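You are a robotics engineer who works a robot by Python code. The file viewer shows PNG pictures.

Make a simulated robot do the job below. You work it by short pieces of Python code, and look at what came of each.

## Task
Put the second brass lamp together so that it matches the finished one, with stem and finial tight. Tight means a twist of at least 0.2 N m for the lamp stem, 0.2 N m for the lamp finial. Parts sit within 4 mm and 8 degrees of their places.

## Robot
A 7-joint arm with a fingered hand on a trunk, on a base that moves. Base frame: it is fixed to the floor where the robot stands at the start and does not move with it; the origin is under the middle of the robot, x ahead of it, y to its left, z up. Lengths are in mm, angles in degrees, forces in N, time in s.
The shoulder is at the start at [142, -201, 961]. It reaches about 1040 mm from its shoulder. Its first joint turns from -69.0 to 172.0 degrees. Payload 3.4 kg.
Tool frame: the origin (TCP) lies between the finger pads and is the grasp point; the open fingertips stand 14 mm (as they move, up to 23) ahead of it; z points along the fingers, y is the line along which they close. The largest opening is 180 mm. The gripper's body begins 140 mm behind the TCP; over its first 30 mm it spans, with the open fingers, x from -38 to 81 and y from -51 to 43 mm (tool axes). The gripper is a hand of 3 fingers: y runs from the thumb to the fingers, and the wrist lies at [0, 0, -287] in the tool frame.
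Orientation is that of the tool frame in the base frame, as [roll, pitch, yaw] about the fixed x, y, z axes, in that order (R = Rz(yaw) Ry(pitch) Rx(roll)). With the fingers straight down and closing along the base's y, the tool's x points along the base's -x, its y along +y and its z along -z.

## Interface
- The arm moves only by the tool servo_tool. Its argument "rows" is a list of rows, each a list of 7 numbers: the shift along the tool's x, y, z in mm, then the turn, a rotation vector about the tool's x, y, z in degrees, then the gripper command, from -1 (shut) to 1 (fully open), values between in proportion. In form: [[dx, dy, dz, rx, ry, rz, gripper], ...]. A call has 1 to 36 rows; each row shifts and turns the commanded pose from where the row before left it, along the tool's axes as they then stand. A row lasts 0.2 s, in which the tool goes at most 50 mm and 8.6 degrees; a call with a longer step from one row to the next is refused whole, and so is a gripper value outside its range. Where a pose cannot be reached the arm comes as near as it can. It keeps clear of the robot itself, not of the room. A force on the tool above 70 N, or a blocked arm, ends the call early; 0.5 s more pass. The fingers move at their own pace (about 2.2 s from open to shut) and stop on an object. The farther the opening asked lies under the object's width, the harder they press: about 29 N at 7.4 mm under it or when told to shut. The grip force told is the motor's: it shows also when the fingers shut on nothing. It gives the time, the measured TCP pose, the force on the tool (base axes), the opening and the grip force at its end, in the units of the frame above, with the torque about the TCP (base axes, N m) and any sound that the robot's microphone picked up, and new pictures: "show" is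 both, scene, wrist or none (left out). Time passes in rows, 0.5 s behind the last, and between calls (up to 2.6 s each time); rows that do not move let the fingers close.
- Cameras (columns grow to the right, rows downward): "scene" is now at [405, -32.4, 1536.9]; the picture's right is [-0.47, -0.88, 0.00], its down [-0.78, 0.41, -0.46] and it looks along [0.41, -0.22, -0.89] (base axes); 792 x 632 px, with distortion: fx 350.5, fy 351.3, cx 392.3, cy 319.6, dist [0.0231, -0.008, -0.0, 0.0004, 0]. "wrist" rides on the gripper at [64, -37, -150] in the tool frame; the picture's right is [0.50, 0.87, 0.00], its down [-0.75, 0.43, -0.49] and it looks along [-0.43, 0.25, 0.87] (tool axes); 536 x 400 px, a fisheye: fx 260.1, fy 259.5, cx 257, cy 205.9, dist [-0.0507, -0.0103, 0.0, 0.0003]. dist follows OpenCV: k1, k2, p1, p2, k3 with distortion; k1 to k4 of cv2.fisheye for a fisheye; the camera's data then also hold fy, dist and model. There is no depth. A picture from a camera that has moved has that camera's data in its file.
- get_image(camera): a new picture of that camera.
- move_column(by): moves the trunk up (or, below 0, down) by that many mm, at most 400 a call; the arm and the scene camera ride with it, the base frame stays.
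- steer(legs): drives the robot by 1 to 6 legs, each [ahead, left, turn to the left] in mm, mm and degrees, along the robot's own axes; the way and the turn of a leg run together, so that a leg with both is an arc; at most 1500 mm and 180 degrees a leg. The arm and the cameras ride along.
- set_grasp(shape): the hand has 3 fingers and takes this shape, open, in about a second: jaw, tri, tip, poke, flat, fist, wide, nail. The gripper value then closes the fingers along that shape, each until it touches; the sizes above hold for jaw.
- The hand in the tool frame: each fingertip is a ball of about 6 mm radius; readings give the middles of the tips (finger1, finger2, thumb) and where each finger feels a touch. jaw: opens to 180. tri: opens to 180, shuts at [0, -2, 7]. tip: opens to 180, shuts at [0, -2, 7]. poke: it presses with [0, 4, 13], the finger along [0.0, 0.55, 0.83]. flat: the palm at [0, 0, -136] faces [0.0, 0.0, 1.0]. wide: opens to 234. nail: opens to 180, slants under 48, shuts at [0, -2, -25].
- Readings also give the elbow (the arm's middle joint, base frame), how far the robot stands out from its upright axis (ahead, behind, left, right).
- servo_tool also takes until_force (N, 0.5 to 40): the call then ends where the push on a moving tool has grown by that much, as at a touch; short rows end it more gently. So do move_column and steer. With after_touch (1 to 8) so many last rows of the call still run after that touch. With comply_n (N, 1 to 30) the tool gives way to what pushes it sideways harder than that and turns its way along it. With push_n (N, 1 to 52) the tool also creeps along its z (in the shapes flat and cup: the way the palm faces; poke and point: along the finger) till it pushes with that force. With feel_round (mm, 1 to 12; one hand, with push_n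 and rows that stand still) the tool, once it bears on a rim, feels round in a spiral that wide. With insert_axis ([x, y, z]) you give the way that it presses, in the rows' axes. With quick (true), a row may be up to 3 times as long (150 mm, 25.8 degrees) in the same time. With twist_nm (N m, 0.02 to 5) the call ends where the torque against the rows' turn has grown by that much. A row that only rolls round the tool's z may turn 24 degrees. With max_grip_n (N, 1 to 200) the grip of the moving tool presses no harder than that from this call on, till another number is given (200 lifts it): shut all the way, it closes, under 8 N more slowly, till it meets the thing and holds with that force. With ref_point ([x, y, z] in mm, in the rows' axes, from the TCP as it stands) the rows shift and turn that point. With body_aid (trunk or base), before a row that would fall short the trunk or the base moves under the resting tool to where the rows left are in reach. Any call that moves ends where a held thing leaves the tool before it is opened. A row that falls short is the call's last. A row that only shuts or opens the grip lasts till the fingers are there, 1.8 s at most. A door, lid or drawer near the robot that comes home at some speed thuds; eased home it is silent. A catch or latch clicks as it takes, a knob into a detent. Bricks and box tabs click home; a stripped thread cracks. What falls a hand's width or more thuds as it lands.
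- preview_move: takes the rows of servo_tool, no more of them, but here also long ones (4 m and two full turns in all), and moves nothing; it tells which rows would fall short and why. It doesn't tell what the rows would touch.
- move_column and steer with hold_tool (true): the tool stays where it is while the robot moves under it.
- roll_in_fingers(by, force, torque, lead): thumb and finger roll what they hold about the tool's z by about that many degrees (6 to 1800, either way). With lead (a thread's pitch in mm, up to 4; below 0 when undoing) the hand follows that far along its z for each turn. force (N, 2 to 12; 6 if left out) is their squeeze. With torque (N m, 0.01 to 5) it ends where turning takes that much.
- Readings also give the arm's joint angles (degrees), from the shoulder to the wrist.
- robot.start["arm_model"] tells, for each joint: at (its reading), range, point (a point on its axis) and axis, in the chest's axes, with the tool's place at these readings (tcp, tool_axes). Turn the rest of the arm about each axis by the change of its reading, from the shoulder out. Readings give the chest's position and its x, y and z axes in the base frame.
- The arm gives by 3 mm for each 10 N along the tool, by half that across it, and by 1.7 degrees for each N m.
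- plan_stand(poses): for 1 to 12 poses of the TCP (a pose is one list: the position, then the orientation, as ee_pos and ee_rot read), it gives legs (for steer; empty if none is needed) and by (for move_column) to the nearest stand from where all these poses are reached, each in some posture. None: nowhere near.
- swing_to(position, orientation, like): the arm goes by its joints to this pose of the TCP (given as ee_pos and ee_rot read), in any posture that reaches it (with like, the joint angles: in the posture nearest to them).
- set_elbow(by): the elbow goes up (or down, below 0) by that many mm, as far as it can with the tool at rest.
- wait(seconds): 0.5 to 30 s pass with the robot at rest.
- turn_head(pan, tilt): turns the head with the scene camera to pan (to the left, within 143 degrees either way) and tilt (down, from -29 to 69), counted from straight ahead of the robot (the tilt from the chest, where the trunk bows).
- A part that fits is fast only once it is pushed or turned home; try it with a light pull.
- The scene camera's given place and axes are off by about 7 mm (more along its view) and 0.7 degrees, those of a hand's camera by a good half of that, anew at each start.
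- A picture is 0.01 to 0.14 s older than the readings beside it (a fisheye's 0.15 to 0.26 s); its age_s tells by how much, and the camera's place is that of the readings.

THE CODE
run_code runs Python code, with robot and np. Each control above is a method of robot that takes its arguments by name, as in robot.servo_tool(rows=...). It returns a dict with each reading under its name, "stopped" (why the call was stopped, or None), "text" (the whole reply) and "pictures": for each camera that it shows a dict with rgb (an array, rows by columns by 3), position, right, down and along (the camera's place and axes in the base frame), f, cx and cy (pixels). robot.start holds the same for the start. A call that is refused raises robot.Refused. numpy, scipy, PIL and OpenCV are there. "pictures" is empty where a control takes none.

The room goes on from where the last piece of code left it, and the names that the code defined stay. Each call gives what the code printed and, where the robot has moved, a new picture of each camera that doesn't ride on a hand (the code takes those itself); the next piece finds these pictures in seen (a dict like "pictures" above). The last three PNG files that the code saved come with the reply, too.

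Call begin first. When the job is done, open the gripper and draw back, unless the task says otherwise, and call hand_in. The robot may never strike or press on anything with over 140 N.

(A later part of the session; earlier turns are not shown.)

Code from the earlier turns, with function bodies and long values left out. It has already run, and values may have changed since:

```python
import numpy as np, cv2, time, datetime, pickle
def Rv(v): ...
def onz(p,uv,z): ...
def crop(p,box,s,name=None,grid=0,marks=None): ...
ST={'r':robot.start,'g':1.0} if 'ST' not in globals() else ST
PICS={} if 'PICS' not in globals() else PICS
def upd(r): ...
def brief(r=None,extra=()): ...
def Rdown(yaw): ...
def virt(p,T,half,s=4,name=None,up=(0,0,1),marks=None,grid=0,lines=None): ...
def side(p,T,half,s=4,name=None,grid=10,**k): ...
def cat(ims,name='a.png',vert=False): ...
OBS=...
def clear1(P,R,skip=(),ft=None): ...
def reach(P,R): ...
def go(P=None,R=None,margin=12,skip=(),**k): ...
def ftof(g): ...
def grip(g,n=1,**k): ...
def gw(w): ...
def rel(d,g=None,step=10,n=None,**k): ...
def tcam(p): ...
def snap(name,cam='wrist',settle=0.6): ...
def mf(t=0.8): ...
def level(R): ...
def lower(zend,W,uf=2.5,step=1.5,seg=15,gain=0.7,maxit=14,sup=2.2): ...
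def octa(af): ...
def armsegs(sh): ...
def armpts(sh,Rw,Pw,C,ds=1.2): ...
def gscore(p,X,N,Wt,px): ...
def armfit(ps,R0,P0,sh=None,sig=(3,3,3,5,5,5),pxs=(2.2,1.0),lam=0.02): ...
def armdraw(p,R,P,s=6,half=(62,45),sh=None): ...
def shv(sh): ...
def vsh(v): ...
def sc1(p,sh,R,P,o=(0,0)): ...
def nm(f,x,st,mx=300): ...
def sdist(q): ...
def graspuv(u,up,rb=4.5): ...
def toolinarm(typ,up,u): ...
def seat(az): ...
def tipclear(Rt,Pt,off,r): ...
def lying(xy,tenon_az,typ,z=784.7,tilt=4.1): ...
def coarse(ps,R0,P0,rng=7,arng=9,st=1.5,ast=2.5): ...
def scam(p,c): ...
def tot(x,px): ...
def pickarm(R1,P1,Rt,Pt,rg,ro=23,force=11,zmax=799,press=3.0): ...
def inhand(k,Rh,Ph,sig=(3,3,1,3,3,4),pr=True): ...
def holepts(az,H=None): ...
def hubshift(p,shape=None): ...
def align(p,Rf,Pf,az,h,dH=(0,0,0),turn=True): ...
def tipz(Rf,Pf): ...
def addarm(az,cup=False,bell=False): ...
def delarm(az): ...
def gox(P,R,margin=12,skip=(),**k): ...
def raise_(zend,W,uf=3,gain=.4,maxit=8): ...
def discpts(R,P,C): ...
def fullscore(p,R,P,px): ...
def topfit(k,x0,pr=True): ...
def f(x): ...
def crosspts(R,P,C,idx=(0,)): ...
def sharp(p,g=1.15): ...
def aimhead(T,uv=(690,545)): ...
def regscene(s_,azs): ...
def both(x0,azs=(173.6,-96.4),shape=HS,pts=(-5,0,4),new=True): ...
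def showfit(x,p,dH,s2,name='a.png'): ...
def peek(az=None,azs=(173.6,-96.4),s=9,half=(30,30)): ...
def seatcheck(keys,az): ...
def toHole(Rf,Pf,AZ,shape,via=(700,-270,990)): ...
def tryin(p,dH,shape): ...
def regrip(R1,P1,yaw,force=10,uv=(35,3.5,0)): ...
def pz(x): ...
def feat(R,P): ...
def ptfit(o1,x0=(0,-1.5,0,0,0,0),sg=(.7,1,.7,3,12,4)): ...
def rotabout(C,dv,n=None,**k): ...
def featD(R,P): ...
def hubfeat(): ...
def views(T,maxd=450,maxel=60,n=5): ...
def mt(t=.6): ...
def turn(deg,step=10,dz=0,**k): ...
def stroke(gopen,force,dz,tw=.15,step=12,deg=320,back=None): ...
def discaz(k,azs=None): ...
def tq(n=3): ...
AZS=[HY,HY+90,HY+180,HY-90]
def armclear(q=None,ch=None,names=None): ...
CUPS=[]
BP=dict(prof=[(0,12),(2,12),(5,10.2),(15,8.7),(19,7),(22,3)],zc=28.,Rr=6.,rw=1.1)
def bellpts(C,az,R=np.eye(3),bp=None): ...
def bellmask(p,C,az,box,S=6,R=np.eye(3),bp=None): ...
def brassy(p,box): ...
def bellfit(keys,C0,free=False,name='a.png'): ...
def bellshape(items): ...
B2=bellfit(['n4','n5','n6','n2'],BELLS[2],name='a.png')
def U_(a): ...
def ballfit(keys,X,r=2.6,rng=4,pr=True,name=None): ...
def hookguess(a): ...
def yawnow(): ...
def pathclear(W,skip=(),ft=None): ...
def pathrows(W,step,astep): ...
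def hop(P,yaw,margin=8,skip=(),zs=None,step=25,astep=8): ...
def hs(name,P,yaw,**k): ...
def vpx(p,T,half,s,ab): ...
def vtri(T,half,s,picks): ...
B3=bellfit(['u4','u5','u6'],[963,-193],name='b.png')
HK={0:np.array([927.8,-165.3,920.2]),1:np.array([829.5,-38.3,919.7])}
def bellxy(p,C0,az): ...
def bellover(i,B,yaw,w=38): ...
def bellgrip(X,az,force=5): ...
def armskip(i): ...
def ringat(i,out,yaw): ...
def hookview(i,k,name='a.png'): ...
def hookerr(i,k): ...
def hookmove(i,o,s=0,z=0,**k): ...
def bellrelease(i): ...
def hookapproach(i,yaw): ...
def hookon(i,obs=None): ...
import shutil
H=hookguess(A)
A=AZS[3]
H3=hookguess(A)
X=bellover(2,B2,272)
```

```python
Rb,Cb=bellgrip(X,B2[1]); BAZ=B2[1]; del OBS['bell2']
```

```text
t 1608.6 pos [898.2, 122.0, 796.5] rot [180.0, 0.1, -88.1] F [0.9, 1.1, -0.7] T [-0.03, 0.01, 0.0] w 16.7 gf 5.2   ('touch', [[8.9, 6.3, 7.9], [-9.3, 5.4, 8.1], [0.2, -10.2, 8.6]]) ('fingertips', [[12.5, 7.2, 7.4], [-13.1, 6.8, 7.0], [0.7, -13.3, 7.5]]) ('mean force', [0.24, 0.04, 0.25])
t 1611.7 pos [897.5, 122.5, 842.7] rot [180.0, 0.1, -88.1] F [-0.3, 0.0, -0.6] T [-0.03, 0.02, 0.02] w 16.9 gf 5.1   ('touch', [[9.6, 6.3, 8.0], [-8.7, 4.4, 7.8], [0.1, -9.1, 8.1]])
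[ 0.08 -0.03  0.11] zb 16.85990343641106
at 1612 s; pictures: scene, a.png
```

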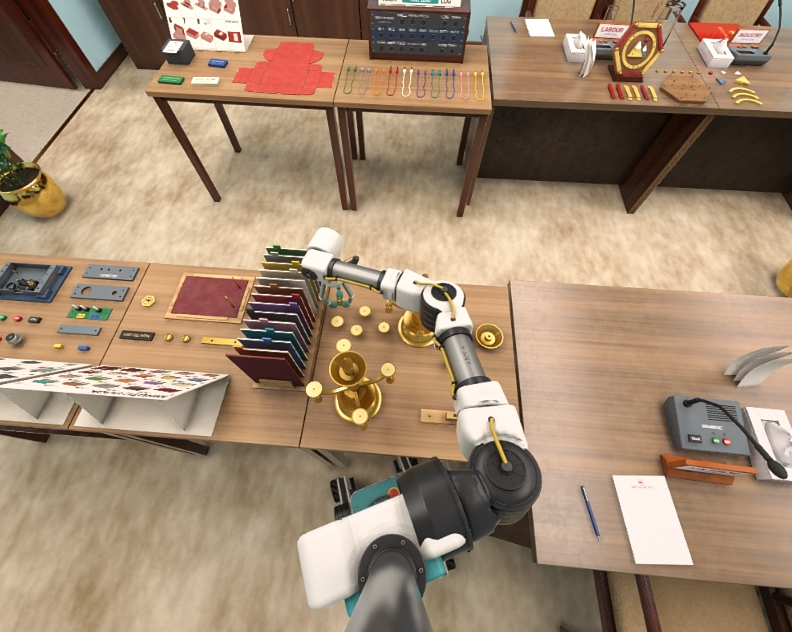

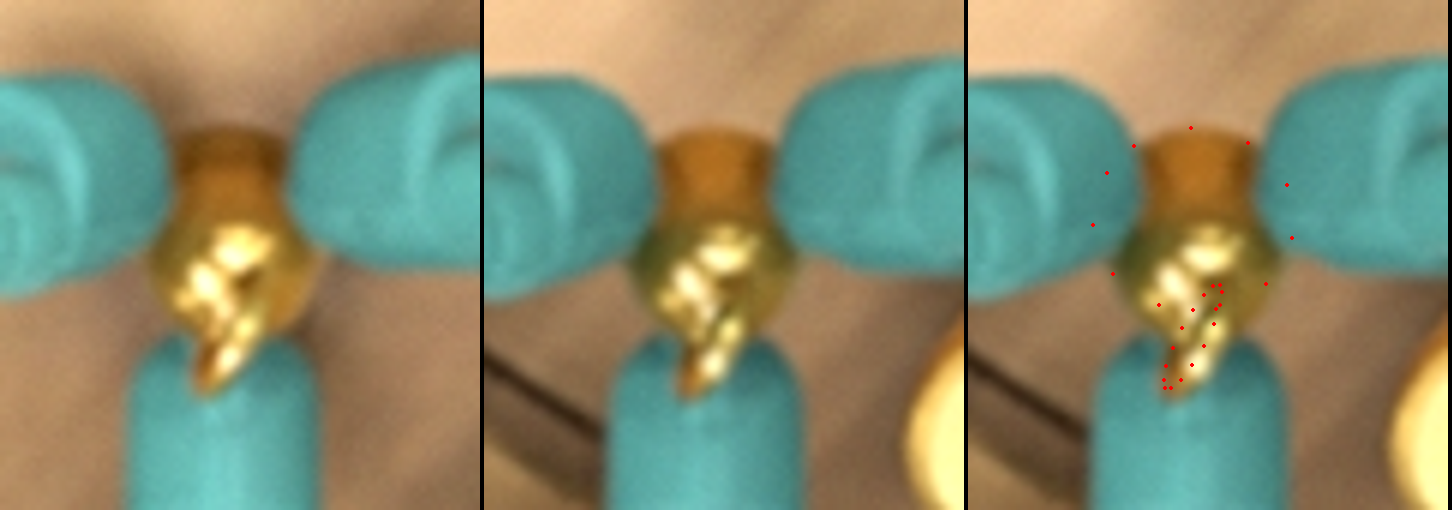

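```python
Cb=np.array([.1,.7,16.9]); RC=Cb+[0,0,-BP['zc']]
HK[3][2]=921.2; HK[2][2]=920.7
hop([890,60,1115],272,zs=[900]); 
hookapproach(3,173.1)
```

```text
(134.7, 'L2rod') [90.9, 80.2, -96.8, 117.5, 85.9, -83.3, -26.9]
ring-ball: out 8.1 side 1.2 up -0.8
t 1625.8 pos [800.2, -272.2, 908.3] rot [179.9, -0.1, 173.3] F [0.0, 0.0, -0.6] T [0.01, -0.03, -0.02] w 16.1 gf 5.0   ('touch', [[9.1, 5.3, 8.2], [-9.3, 4.0, 7.9], [0.6, -10.1, 7.8]])
at 1626 s; pictures: scene, a.png
```

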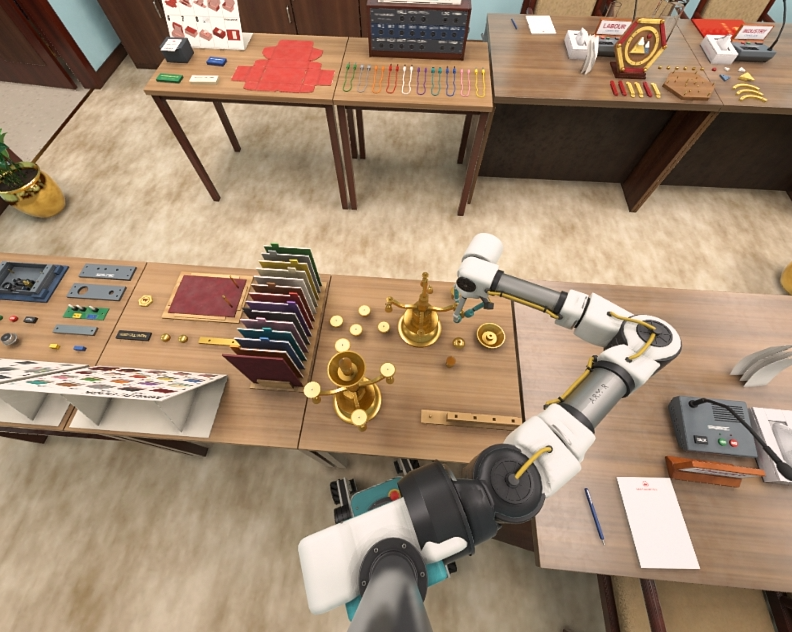

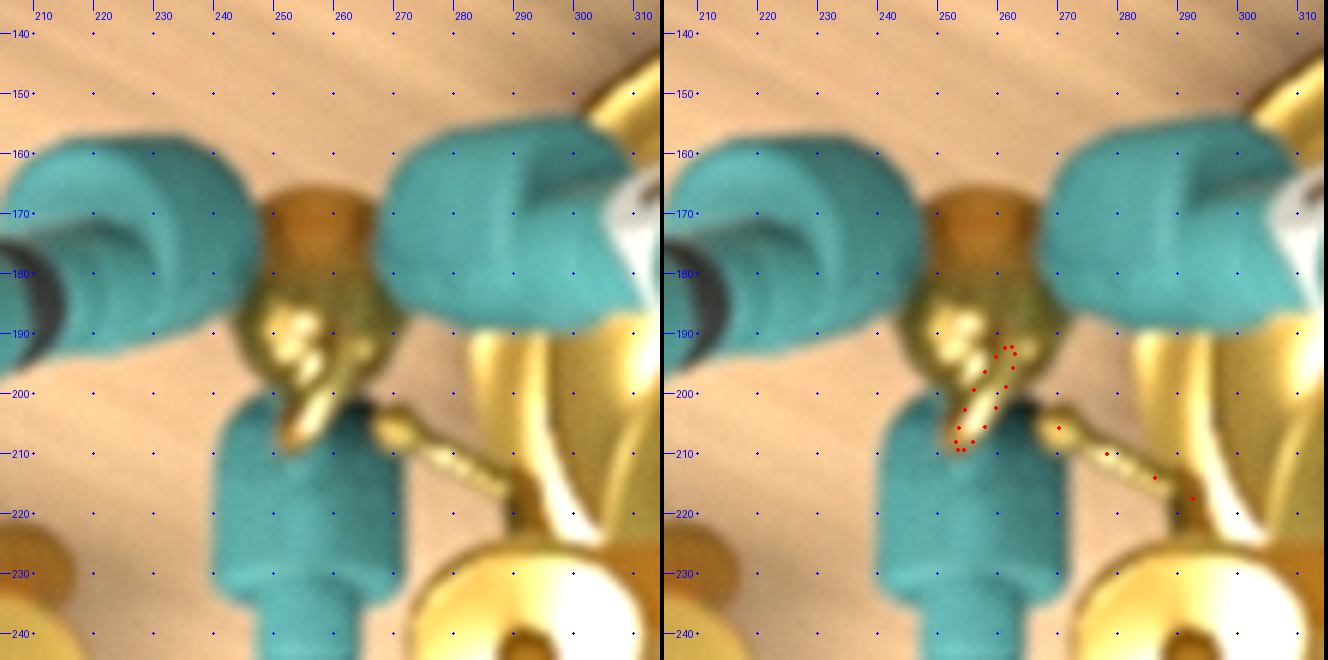

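```python
hookon(3)
```

```text
t 1631.3 pos [801.1, -257.6, 908.8] rot [179.9, -0.1, 173.3] F [-0.3, 0.2, 0.2] T [0.05, 0.03, 0.02] w 16.1 gf 5.7  
[-0.01  0.2   0.19]
ring-ball: out -6.7 side 0.2 up -0.1
t 1636.0 pos [801.6, -257.5, 906.3] rot [179.9, -0.1, 173.3] F [0.4, 0.1, 0.3] T [0.0, -0.01, 0.03] w 15.3 gf 4.8 STOP: stopped in row 14: the force on the tool changed by as much as was asked; the commanded pose now lies on the row's line, as far along as the tool got
[-0.53  0.46 -0.07]
ring-ball: out -7.3 side 0.6 up -3.2
at 1637 s; pictures: scene, a.png
```

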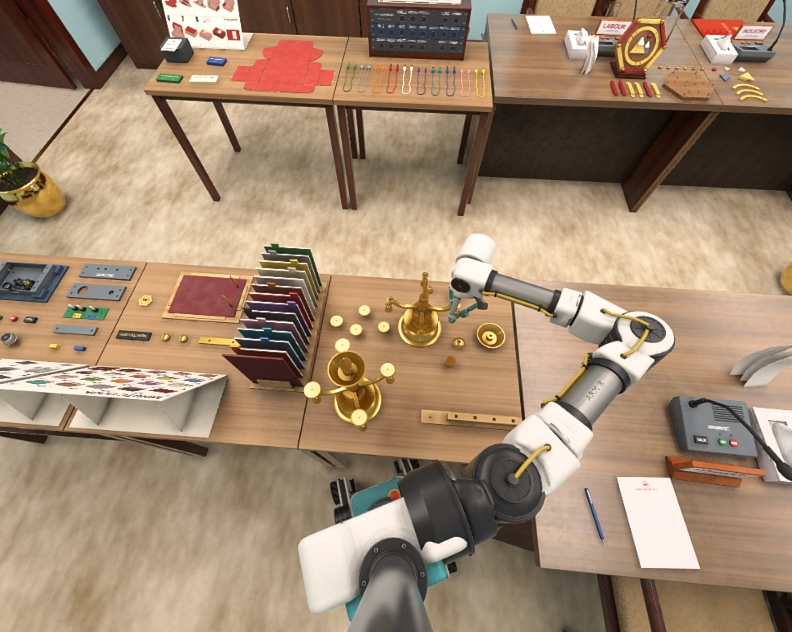

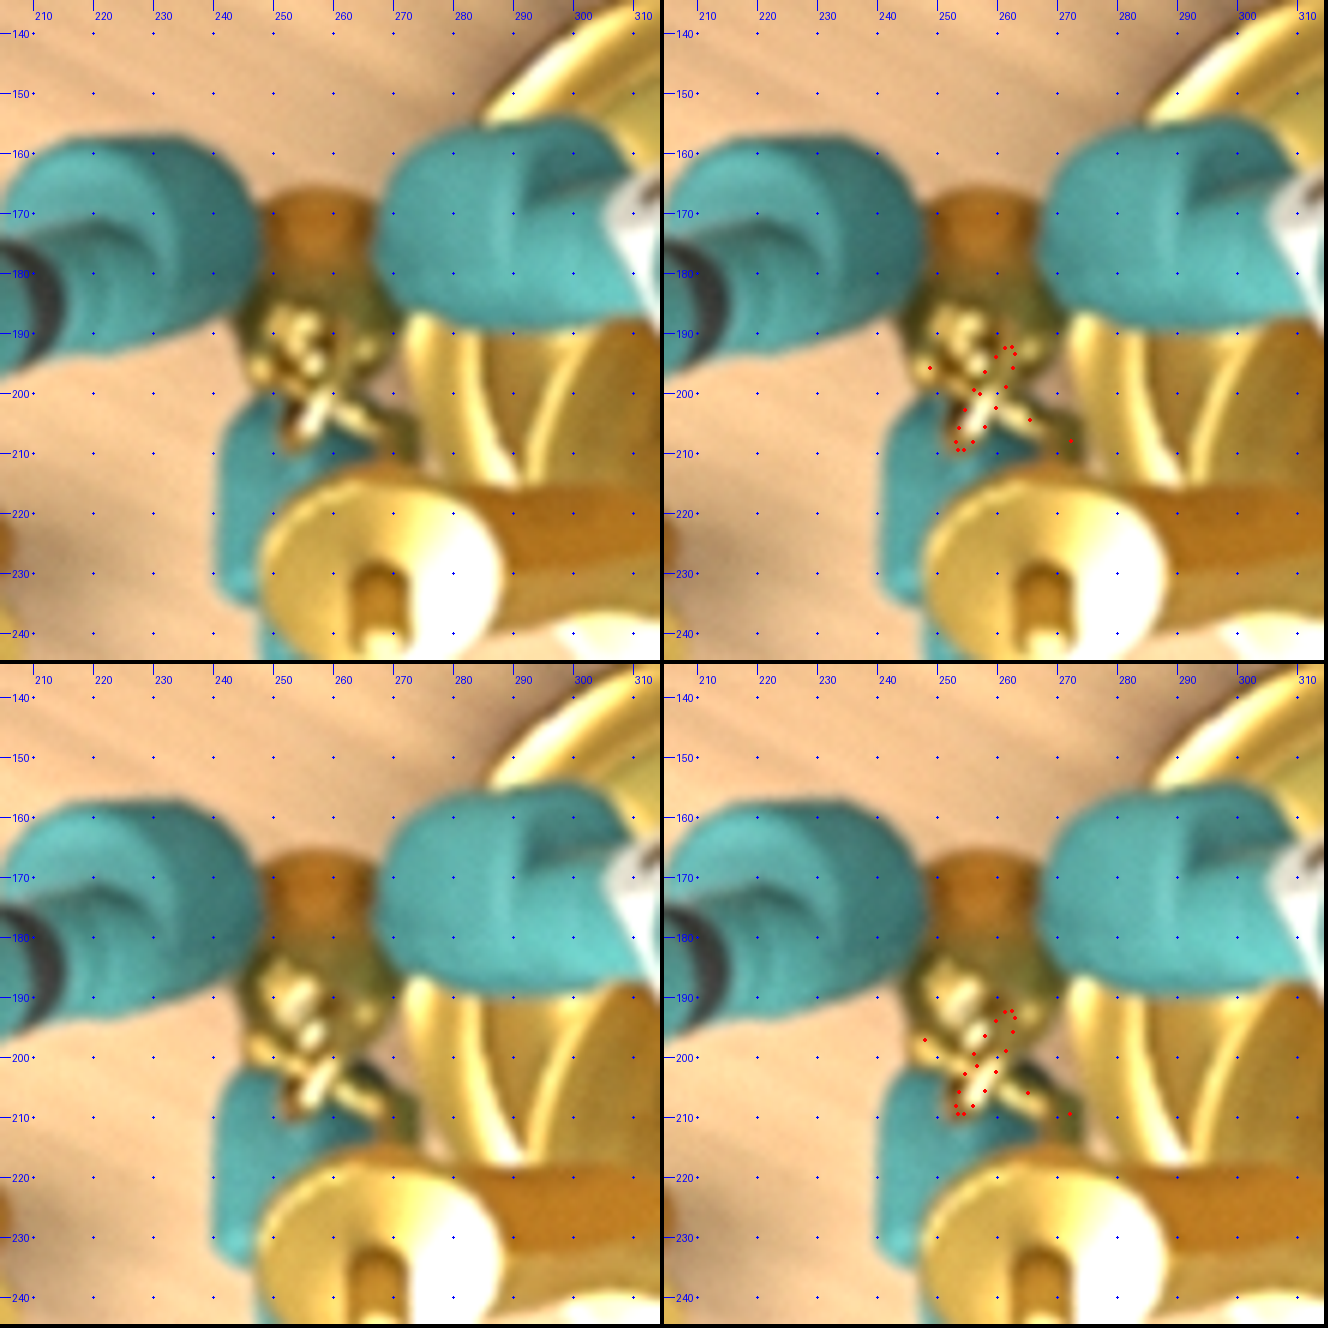

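```python
bellrelease(3); shutil.copy('a.png','b.png')
grip(gw(50),2)
hs('n1',[985,-215,855],80); print(armclear(),ST['r']['joint angles'])
hs('n2',[990,-215,855],200); hs('n3',[980,-205,860],220); print(armclear(),ST['r']['joint angles'])
B3=bellfit(['n1','n2','n3','u6'],B3[0],name='a.png')
```

```text
t 1644.1 pos [799.7, -257.6, 980.1] rot [179.9, -0.1, 173.3] F [0.2, 0.1, 0.4] T [0.0, 0.01, 0.0] w 58.0 gf 0.1  
(93.9, 'L2rod') [83.4, 46.3, -92.3, 68.3, 87.2, -80.0, 51.1]
(88.3, 'L2rod') [84.2, 46.5, -91.8, 70.6, 86.7, -81.3, -87.3]
bell [ 961.93 -197.06  780.  ] az 34.0 [('n1', 30, 7.3), ('n2', 0, 0.0), ('n3', 35, 15.9), ('u6', 35, 6.0)]
at 1660 s; pictures: scene, b.png, a.png
```

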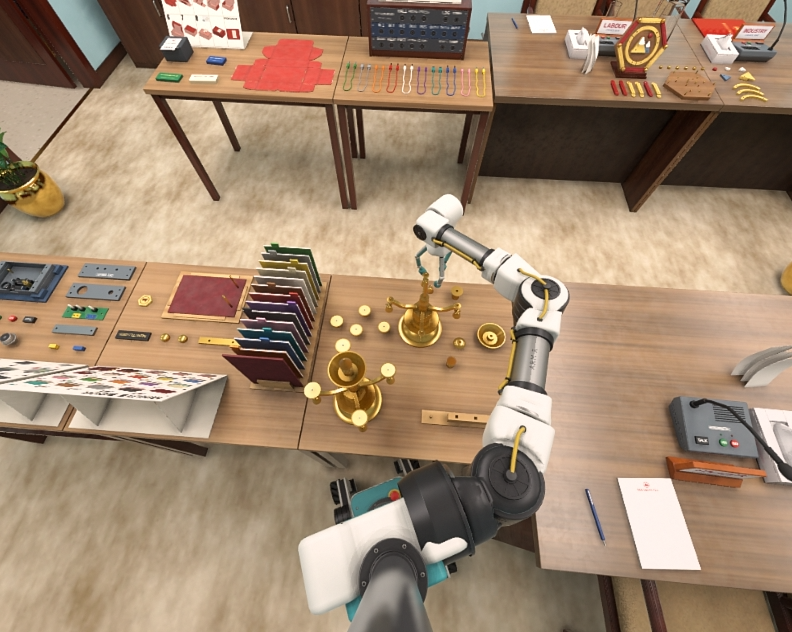

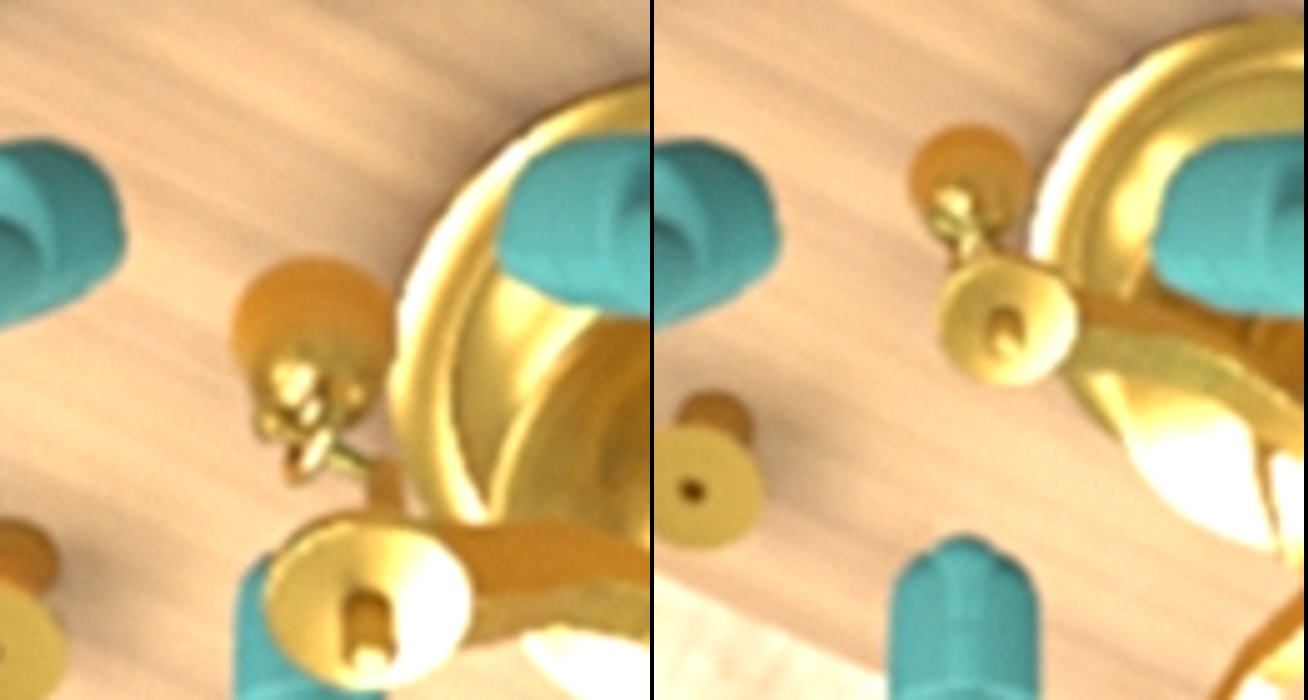

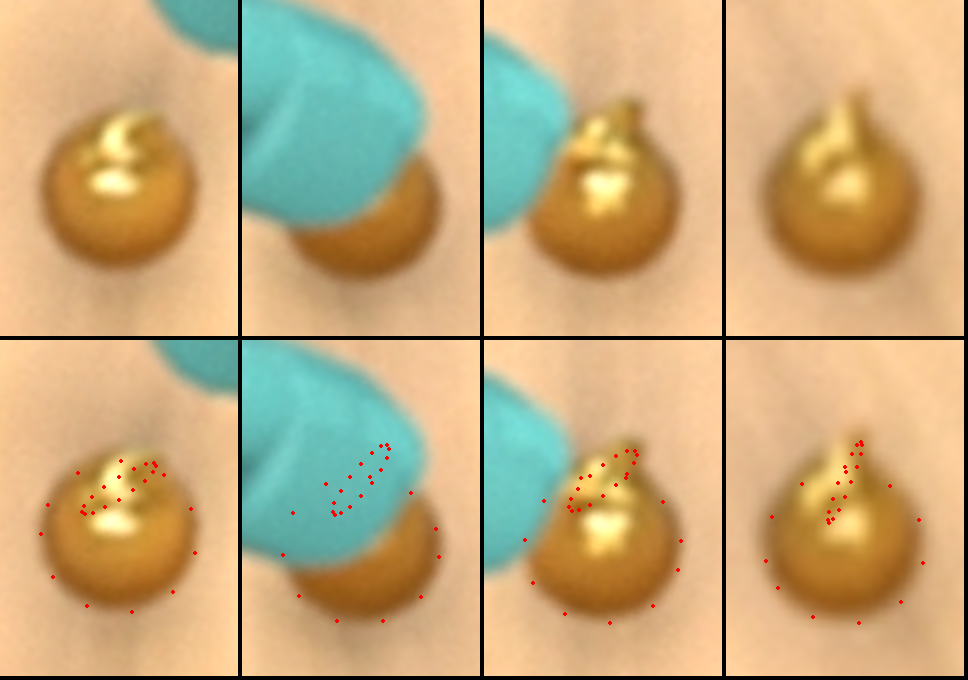

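```python
C=B3[0]; ax=np.cross([0,0,1],U_(-35))
for t in (0,4,6,8):
    Rg=Rv(ax*t)@Rdown(214); Pg=C+[0,0,10.5]-Rg@[0,0,7]
    print(t,Pg,[clear1(Pg+[0,0,h],Rg,skip=('bell3',),ft=ftof(gw(38))) for h in (0,15,35)],reach(Pg,Rg)[0])
```

```text
0 [ 961.93 -197.06  797.5 ] [(2.9, 'arm-7_8'), (6.5, 'arm-7_8'), (16.3, 'hung0')] True
4 [ 962.33 -197.34  797.48] [(14.8, 'arm-7_8'), (17.6, 'arm-7_8'), (19.2, 'hung0')] True
6 [ 962.52 -197.48  797.46] [(20.6, 'hung0'), (20.6, 'hung0'), (19.6, 'hung0')] True
8 [ 962.72 -197.61  797.43] [(22.7, 'hung0'), (22.7, 'hung0'), (20.1, 'hung0')] True
at 1660 s; pictures: scene
```

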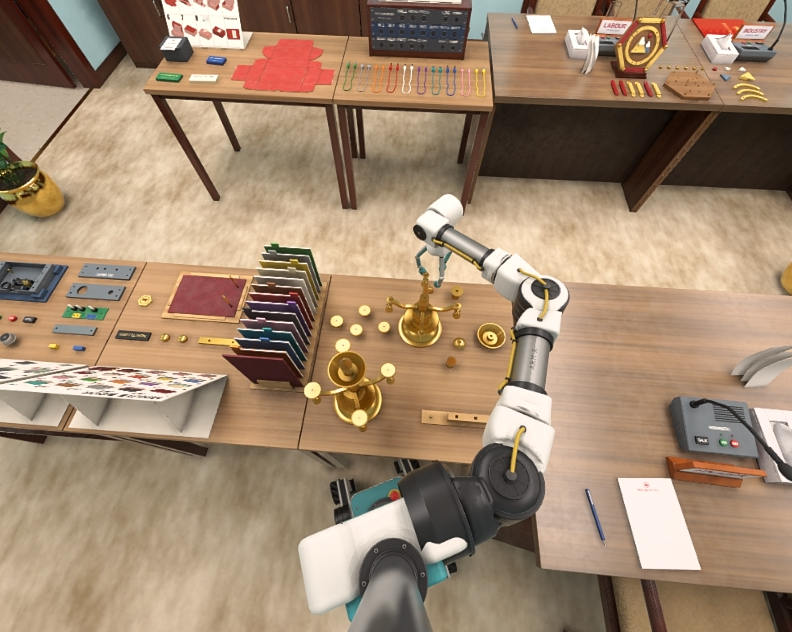

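```python
Rg=Rv(ax*4.5)@Rdown(214); Pg=C+[0,0,10.5]-Rg@[0,0,7]
grip(gw(38),2); go(Pg+[0,0,35],Rg,quiet=True,step=10,margin=8,skip=('bell3',))
p=snap('t'); P,R=p['tcp']; X=bellxy(p,C,34); d=X+[0,0,10.5]-Rg@[0,0,7]-P; print(X,d)
rel([*d[:2],0],n=1); r=rel([0,0,d[2]],step=3,until_force=2.2); brief(extra=('touch',))
p=snap('g0'); P,R=p['tcp']; X=bellxy(p,X,34); print('bell',X,'in tool',R.T@(X+[0,0,10.5]-P))
cat([crop(sharp(PICS[k]),(205,120,315,230),5,marks=np.vstack([bellpts(X,34)[1][::2],bellpts(X,34)[0][0][::3]])) for k in ('t','g0')],'a.png')
```

```text
[ 961.16 -197.78  780.  ] [ -0.62  -2.35 -37.18]
t 1667.1 pos [961.2, -197.7, 795.9] rot [175.7, -1.7, -145.9] F [0.4, 0.1, -0.3] T [-0.01, 0.0, 0.02] w 37.4 gf 0.1   ('touch', None)
bell [ 961.41 -198.26  780.  ] in tool [ 0.47 -0.82  5.93]
at 1668 s; pictures: scene, a.png
```

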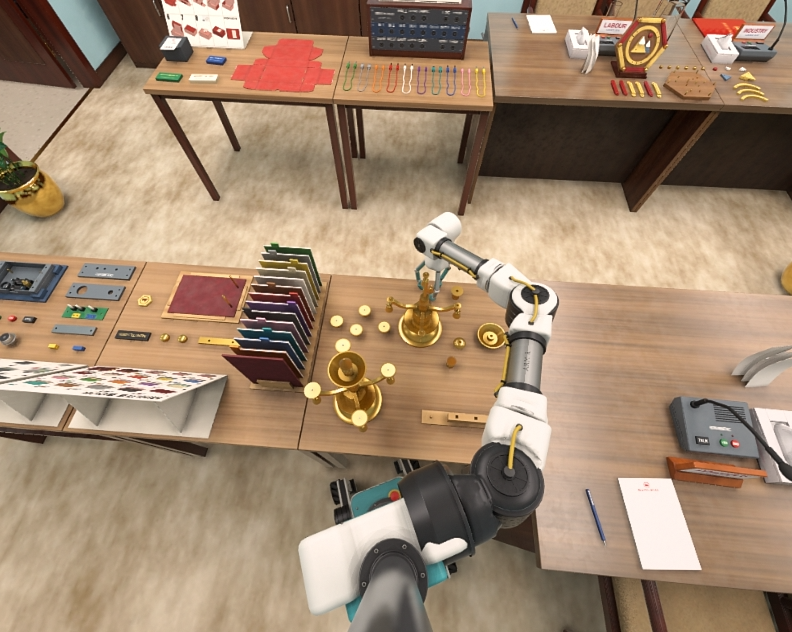

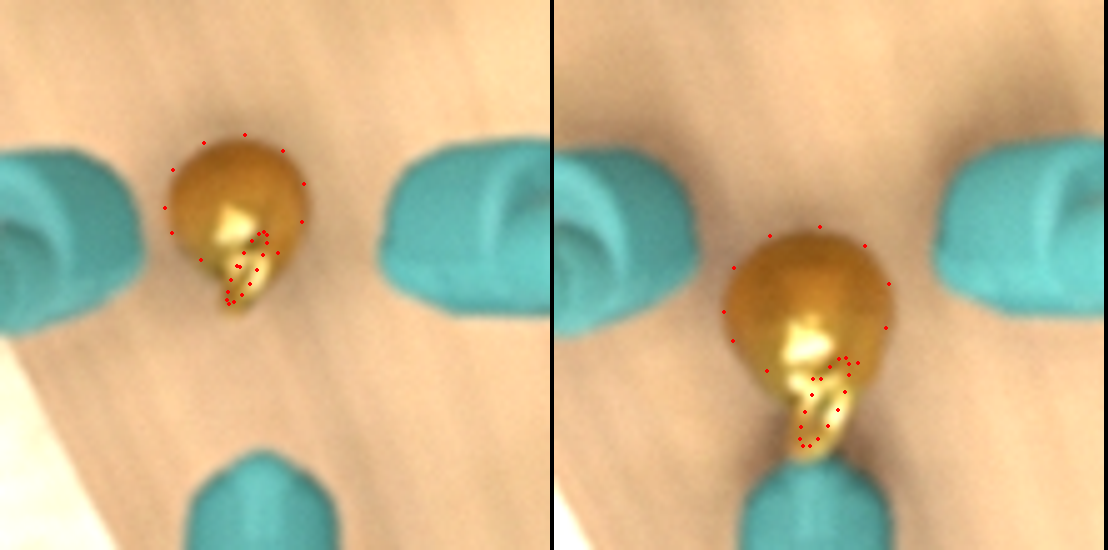

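```python
rel([0,0,.7],n=1)
Rb,Cb=bellgrip(X+[.4,-.3,0],34); BAZ=34; del OBS['bell3']
Cb=Rb@[0,0,-10.5]+[0,0,Cb[2]-10.5+.4]; RC=Cb+Rb@[0,0,BP['zc']]; print(Cb,RC)
M=np.vstack([bellpts(Cb,34,Rb)[1][::2],bellpts(Cb,34,Rb)[0][0][::3]])
cat([crop(sharp(tcam(PICS['g2'])),(220,145,300,230),6,marks=m) for m in (None,M)],'b.png')
```

```text
t 1671.4 pos [961.5, -199.1, 798.0] rot [175.7, -1.7, -145.9] F [0.0, -0.7, -0.2] T [0.01, 0.01, 0.02] w 17.8 gf 4.6   ('touch', [[7.6, 5.0, 7.7], [-8.8, 4.5, 8.4], [-1.4, -11.1, 8.0]]) ('fingertips', [[12.2, 6.1, 7.3], [-11.5, 7.2, 7.0], [-0.3, -14.7, 7.1]]) ('mean force', [0.47, 0.13, 0.23])
t 1674.4 pos [961.3, -198.2, 841.4] rot [175.7, -1.7, -145.9] F [0.3, -0.2, -0.8] T [0.0, -0.01, 0.02] w 16.6 gf 5.6   ('touch', [[7.8, 4.4, 7.4], [-9.0, 6.1, 8.0], [-0.9, -10.6, 7.5]])
[-0.37 -0.06 -0.23] zb 17.077468703597788
[-0.31 -0.79 17.44] [  0.54   1.37 -11.26]
at 1675 s; pictures: scene, a.png, b.png
```

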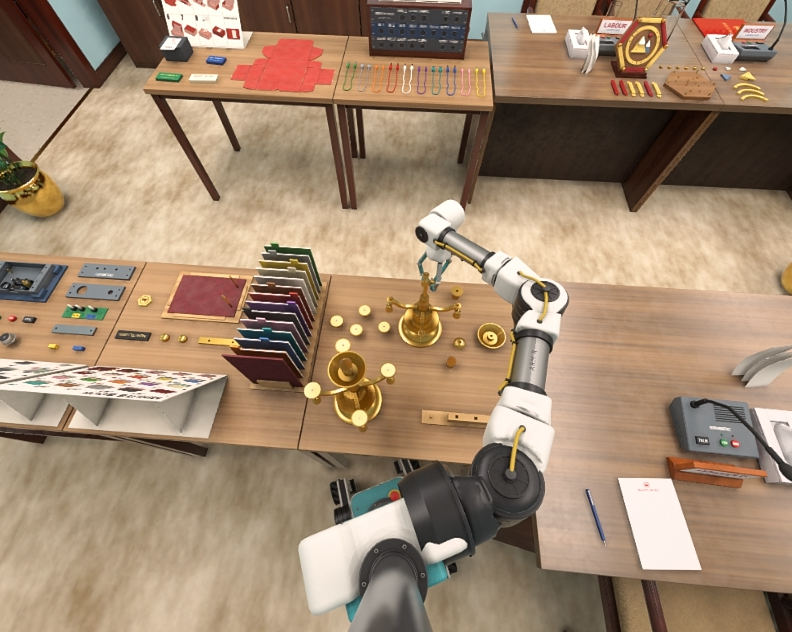

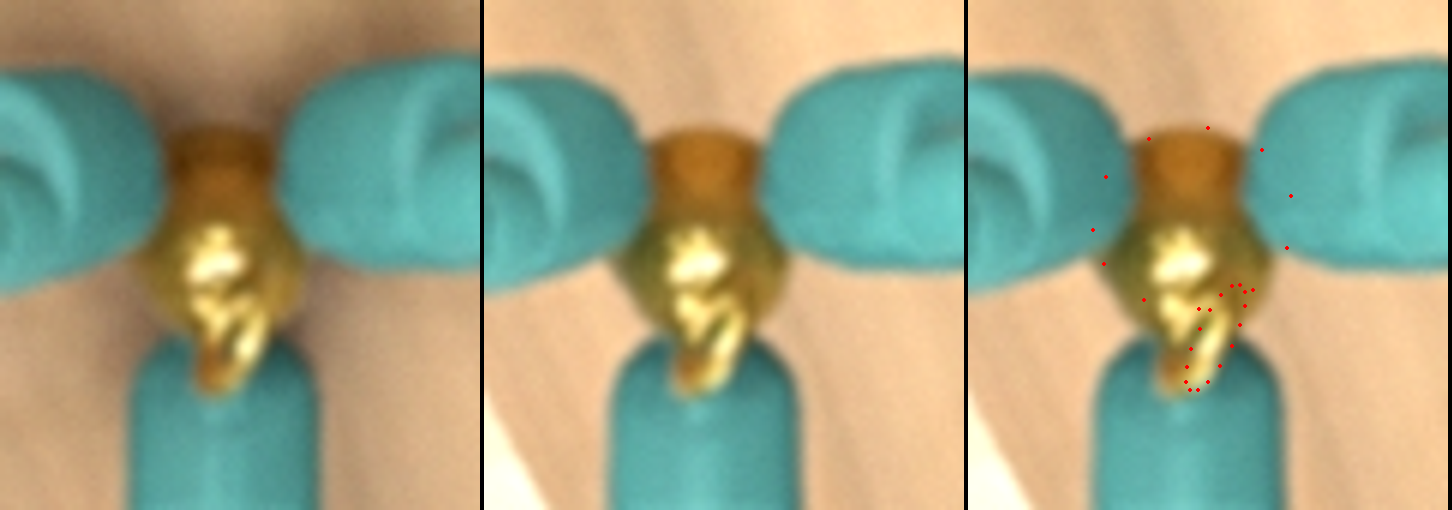

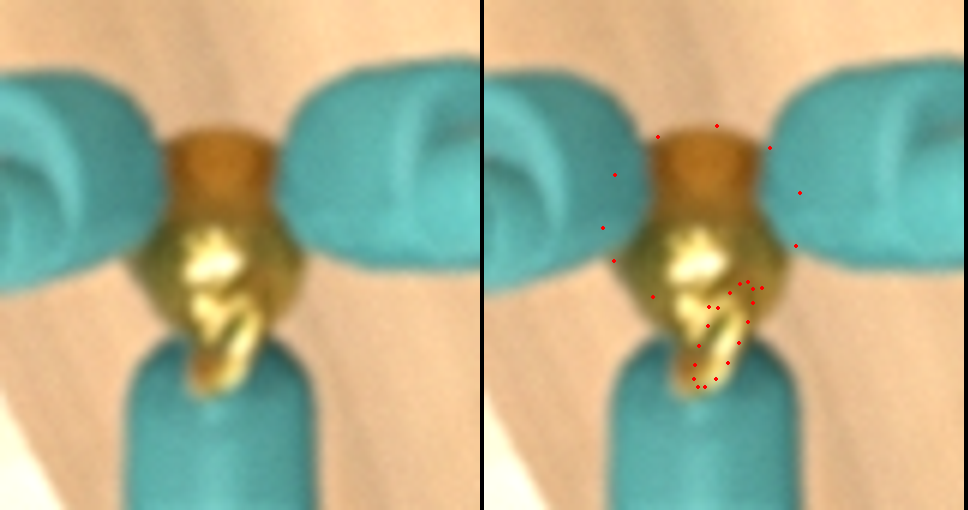

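```python
Cb=Cb+[-.6,-1,0]; RC=Cb+Rb@[0,0,BP['zc']]
go([978,-210,865],Rdown(214),quiet=True,step=8,margin=8)
hop([960,-215,1000],214); hop([850,-260,1115],150)
upd(robot.steer(legs=[[-52,17.5,0]],hold_tool=True)); brief(extra=('robot x, y, heading',))
hookapproach(2,82.5)
```

```text
t 1682.2 pos [849.5, -260.8, 1116.1] rot [179.8, 0.3, 149.9] F [0.0, -0.3, -1.0] T [0.03, 0.0, 0.01] w 17.7 gf 4.6   ('robot x, y, heading', [153.2, -28.1, 18.7])
(112.4, 'L1core') [88.0, 65.4, -93.3, 132.4, 83.8, -86.1, 93.2]
ring-ball: out 7.9 side 1.1 up 1.7
t 1689.5 pos [692.8, -135.9, 911.2] rot [-180.0, 0.3, 82.4] F [-0.6, 0.1, 0.4] T [0.0, -0.02, 0.03] w 17.1 gf 3.6   ('touch', [[7.5, 4.9, 7.7], [-8.4, 4.9, 7.8], [-0.9, -9.9, 8.4]])
at 1689 s; pictures: scene, a.png
```

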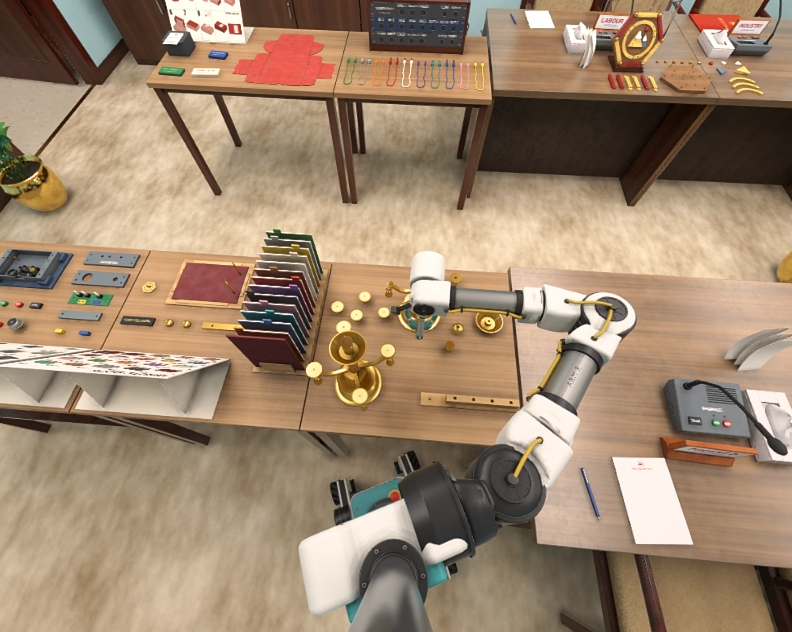

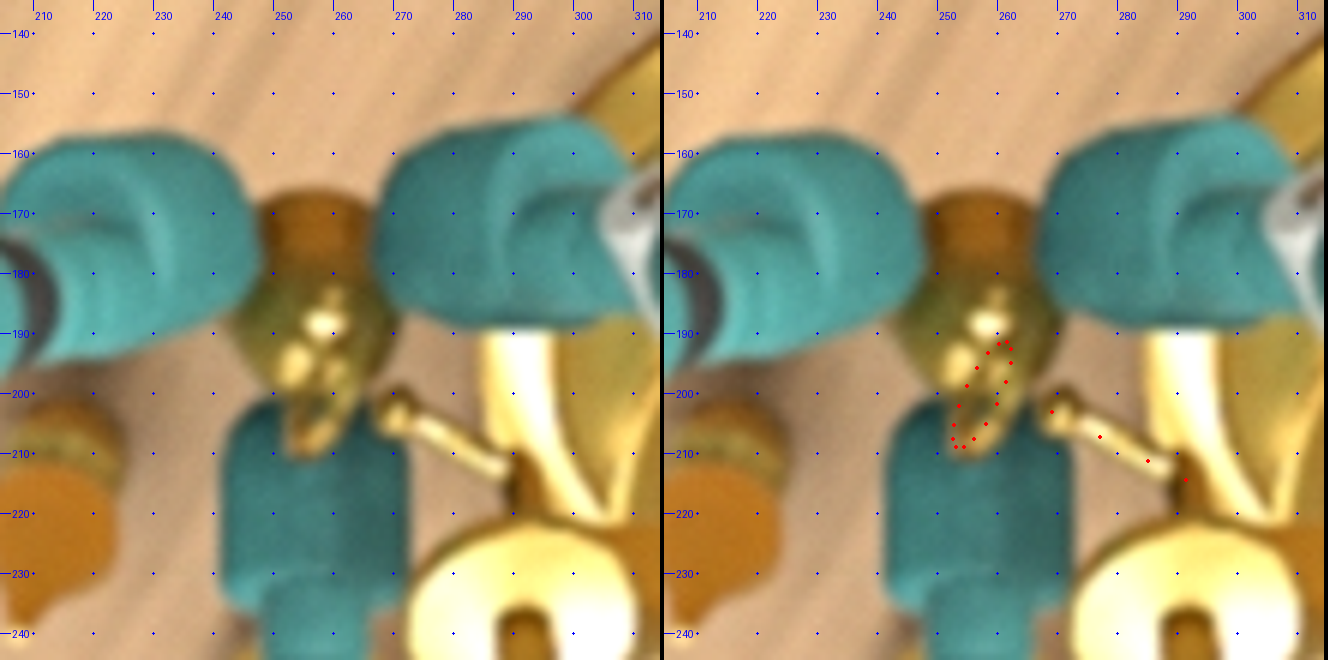

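```python
Cb=Cb+[.15,1.0,0]; RC=Cb+Rb@[0,0,BP['zc']]
hookon(2,(270.2,202.8))
```

```text
ball [ 702.12 -135.12  920.7 ]
t 1694.6 pos [706.6, -135.9, 908.4] rot [-179.9, 0.3, 82.5] F [0.4, -0.1, 0.2] T [-0.03, 0.01, 0.01] w 16.7 gf 3.7  
[-0.27  0.23  0.17]
ring-ball: out -6.0 side 0.1 up -1.1
t 1699.2 pos [707.6, -136.8, 905.9] rot [-179.9, 0.4, 82.5] F [0.0, 0.1, 0.3] T [-0.01, -0.04, -0.01] w 18.5 gf 4.5 STOP: stopped in row 12: the force on the tool changed by as much as was asked; the commanded pose now lies on the row's line, as far along as the tool got
[ 0.05 -0.19  1.62]
ring-ball: out -6.9 side 0.9 up -3.3
at 1700 s; pictures: scene, a.png
```

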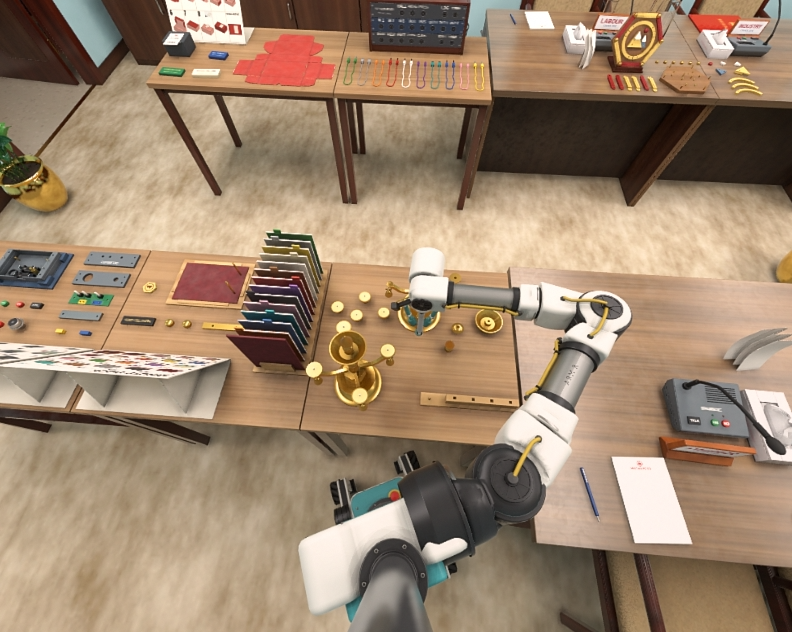

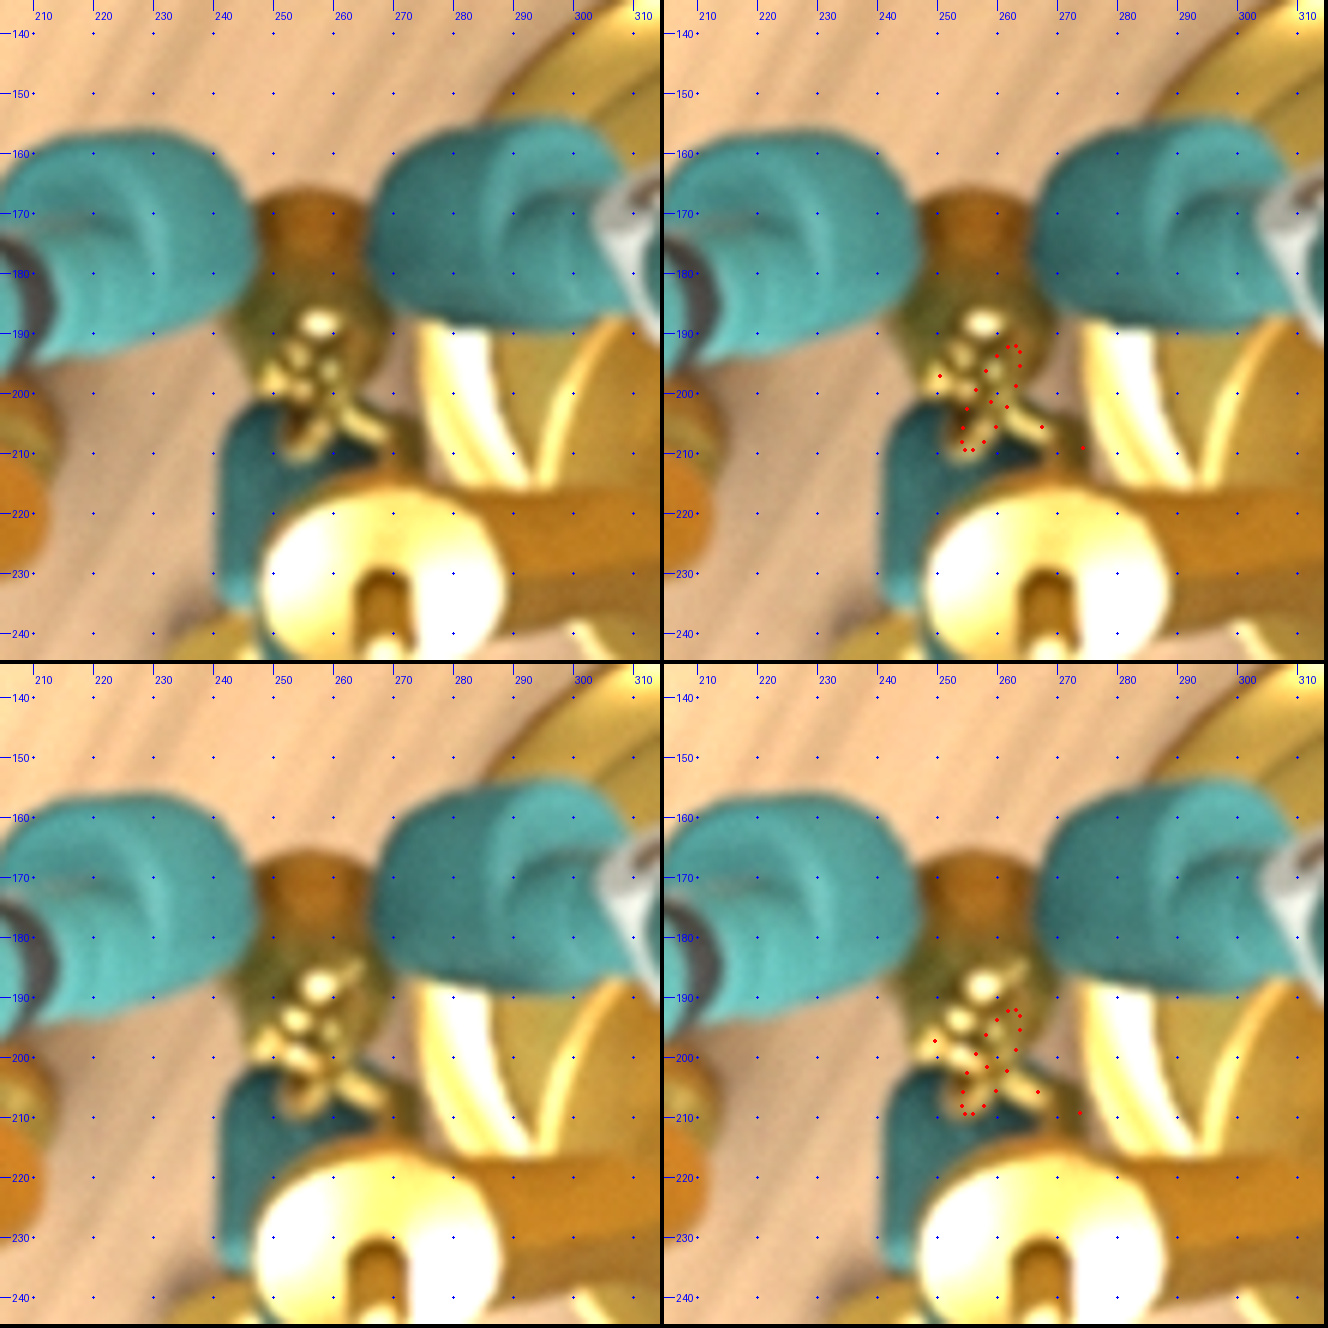

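```python
rel([0,0,.4],n=1); bellrelease(2); shutil.copy('a.png','b.png')
L=[]
for k in ('L1cup0','L1cup3','L1cup1'):
    T=[OBS[k][0],OBS[k][1],968]; v=views(T,maxd=400,maxel=15,n=3); print(k,v)
    L+=[side(sharp(PICS[j]),T,(32,32),6) for _,j,_,_ in v[:2]]
v=views([*CUPS[3][:2],795],maxd=450,maxel=45,n=6); print(v)
L2=[side(sharp(PICS[j]),[*CUPS[3][:2],795],(32,32),6) for _,j,_,_ in v[:4]]
cat([cat(L[:4],None),cat(L2,None)],'a.png',vert=True)
```

```text
t 1707.5 pos [707.0, -137.1, 980.5] rot [-180.0, 0.3, 82.5] F [-0.3, -0.3, 0.9] T [0.0, 0.01, 0.0] w 57.1 gf 0.0  
L1cup0 [(230, 'w4', 230, -2), (246, 'w5', 244, 8), (350, 'i1a', 350, -1)]
L1cup3 [(336, 'w4', 336, -1), (381, 'w5', 380, 5)]
L1cup1 [(325, 'w5', 323, 6), (354, 'w4', 354, -1)]
[(326, 'i6', 303, 22), (326, 'touch', 267, 35), (336, 'i5', 307, 24), (346, 'i4', 311, 26), (355, 'i3', 315, 27), (362, 'g0', 317, 29)]
at 1708 s; pictures: scene, b.png, a.png
```

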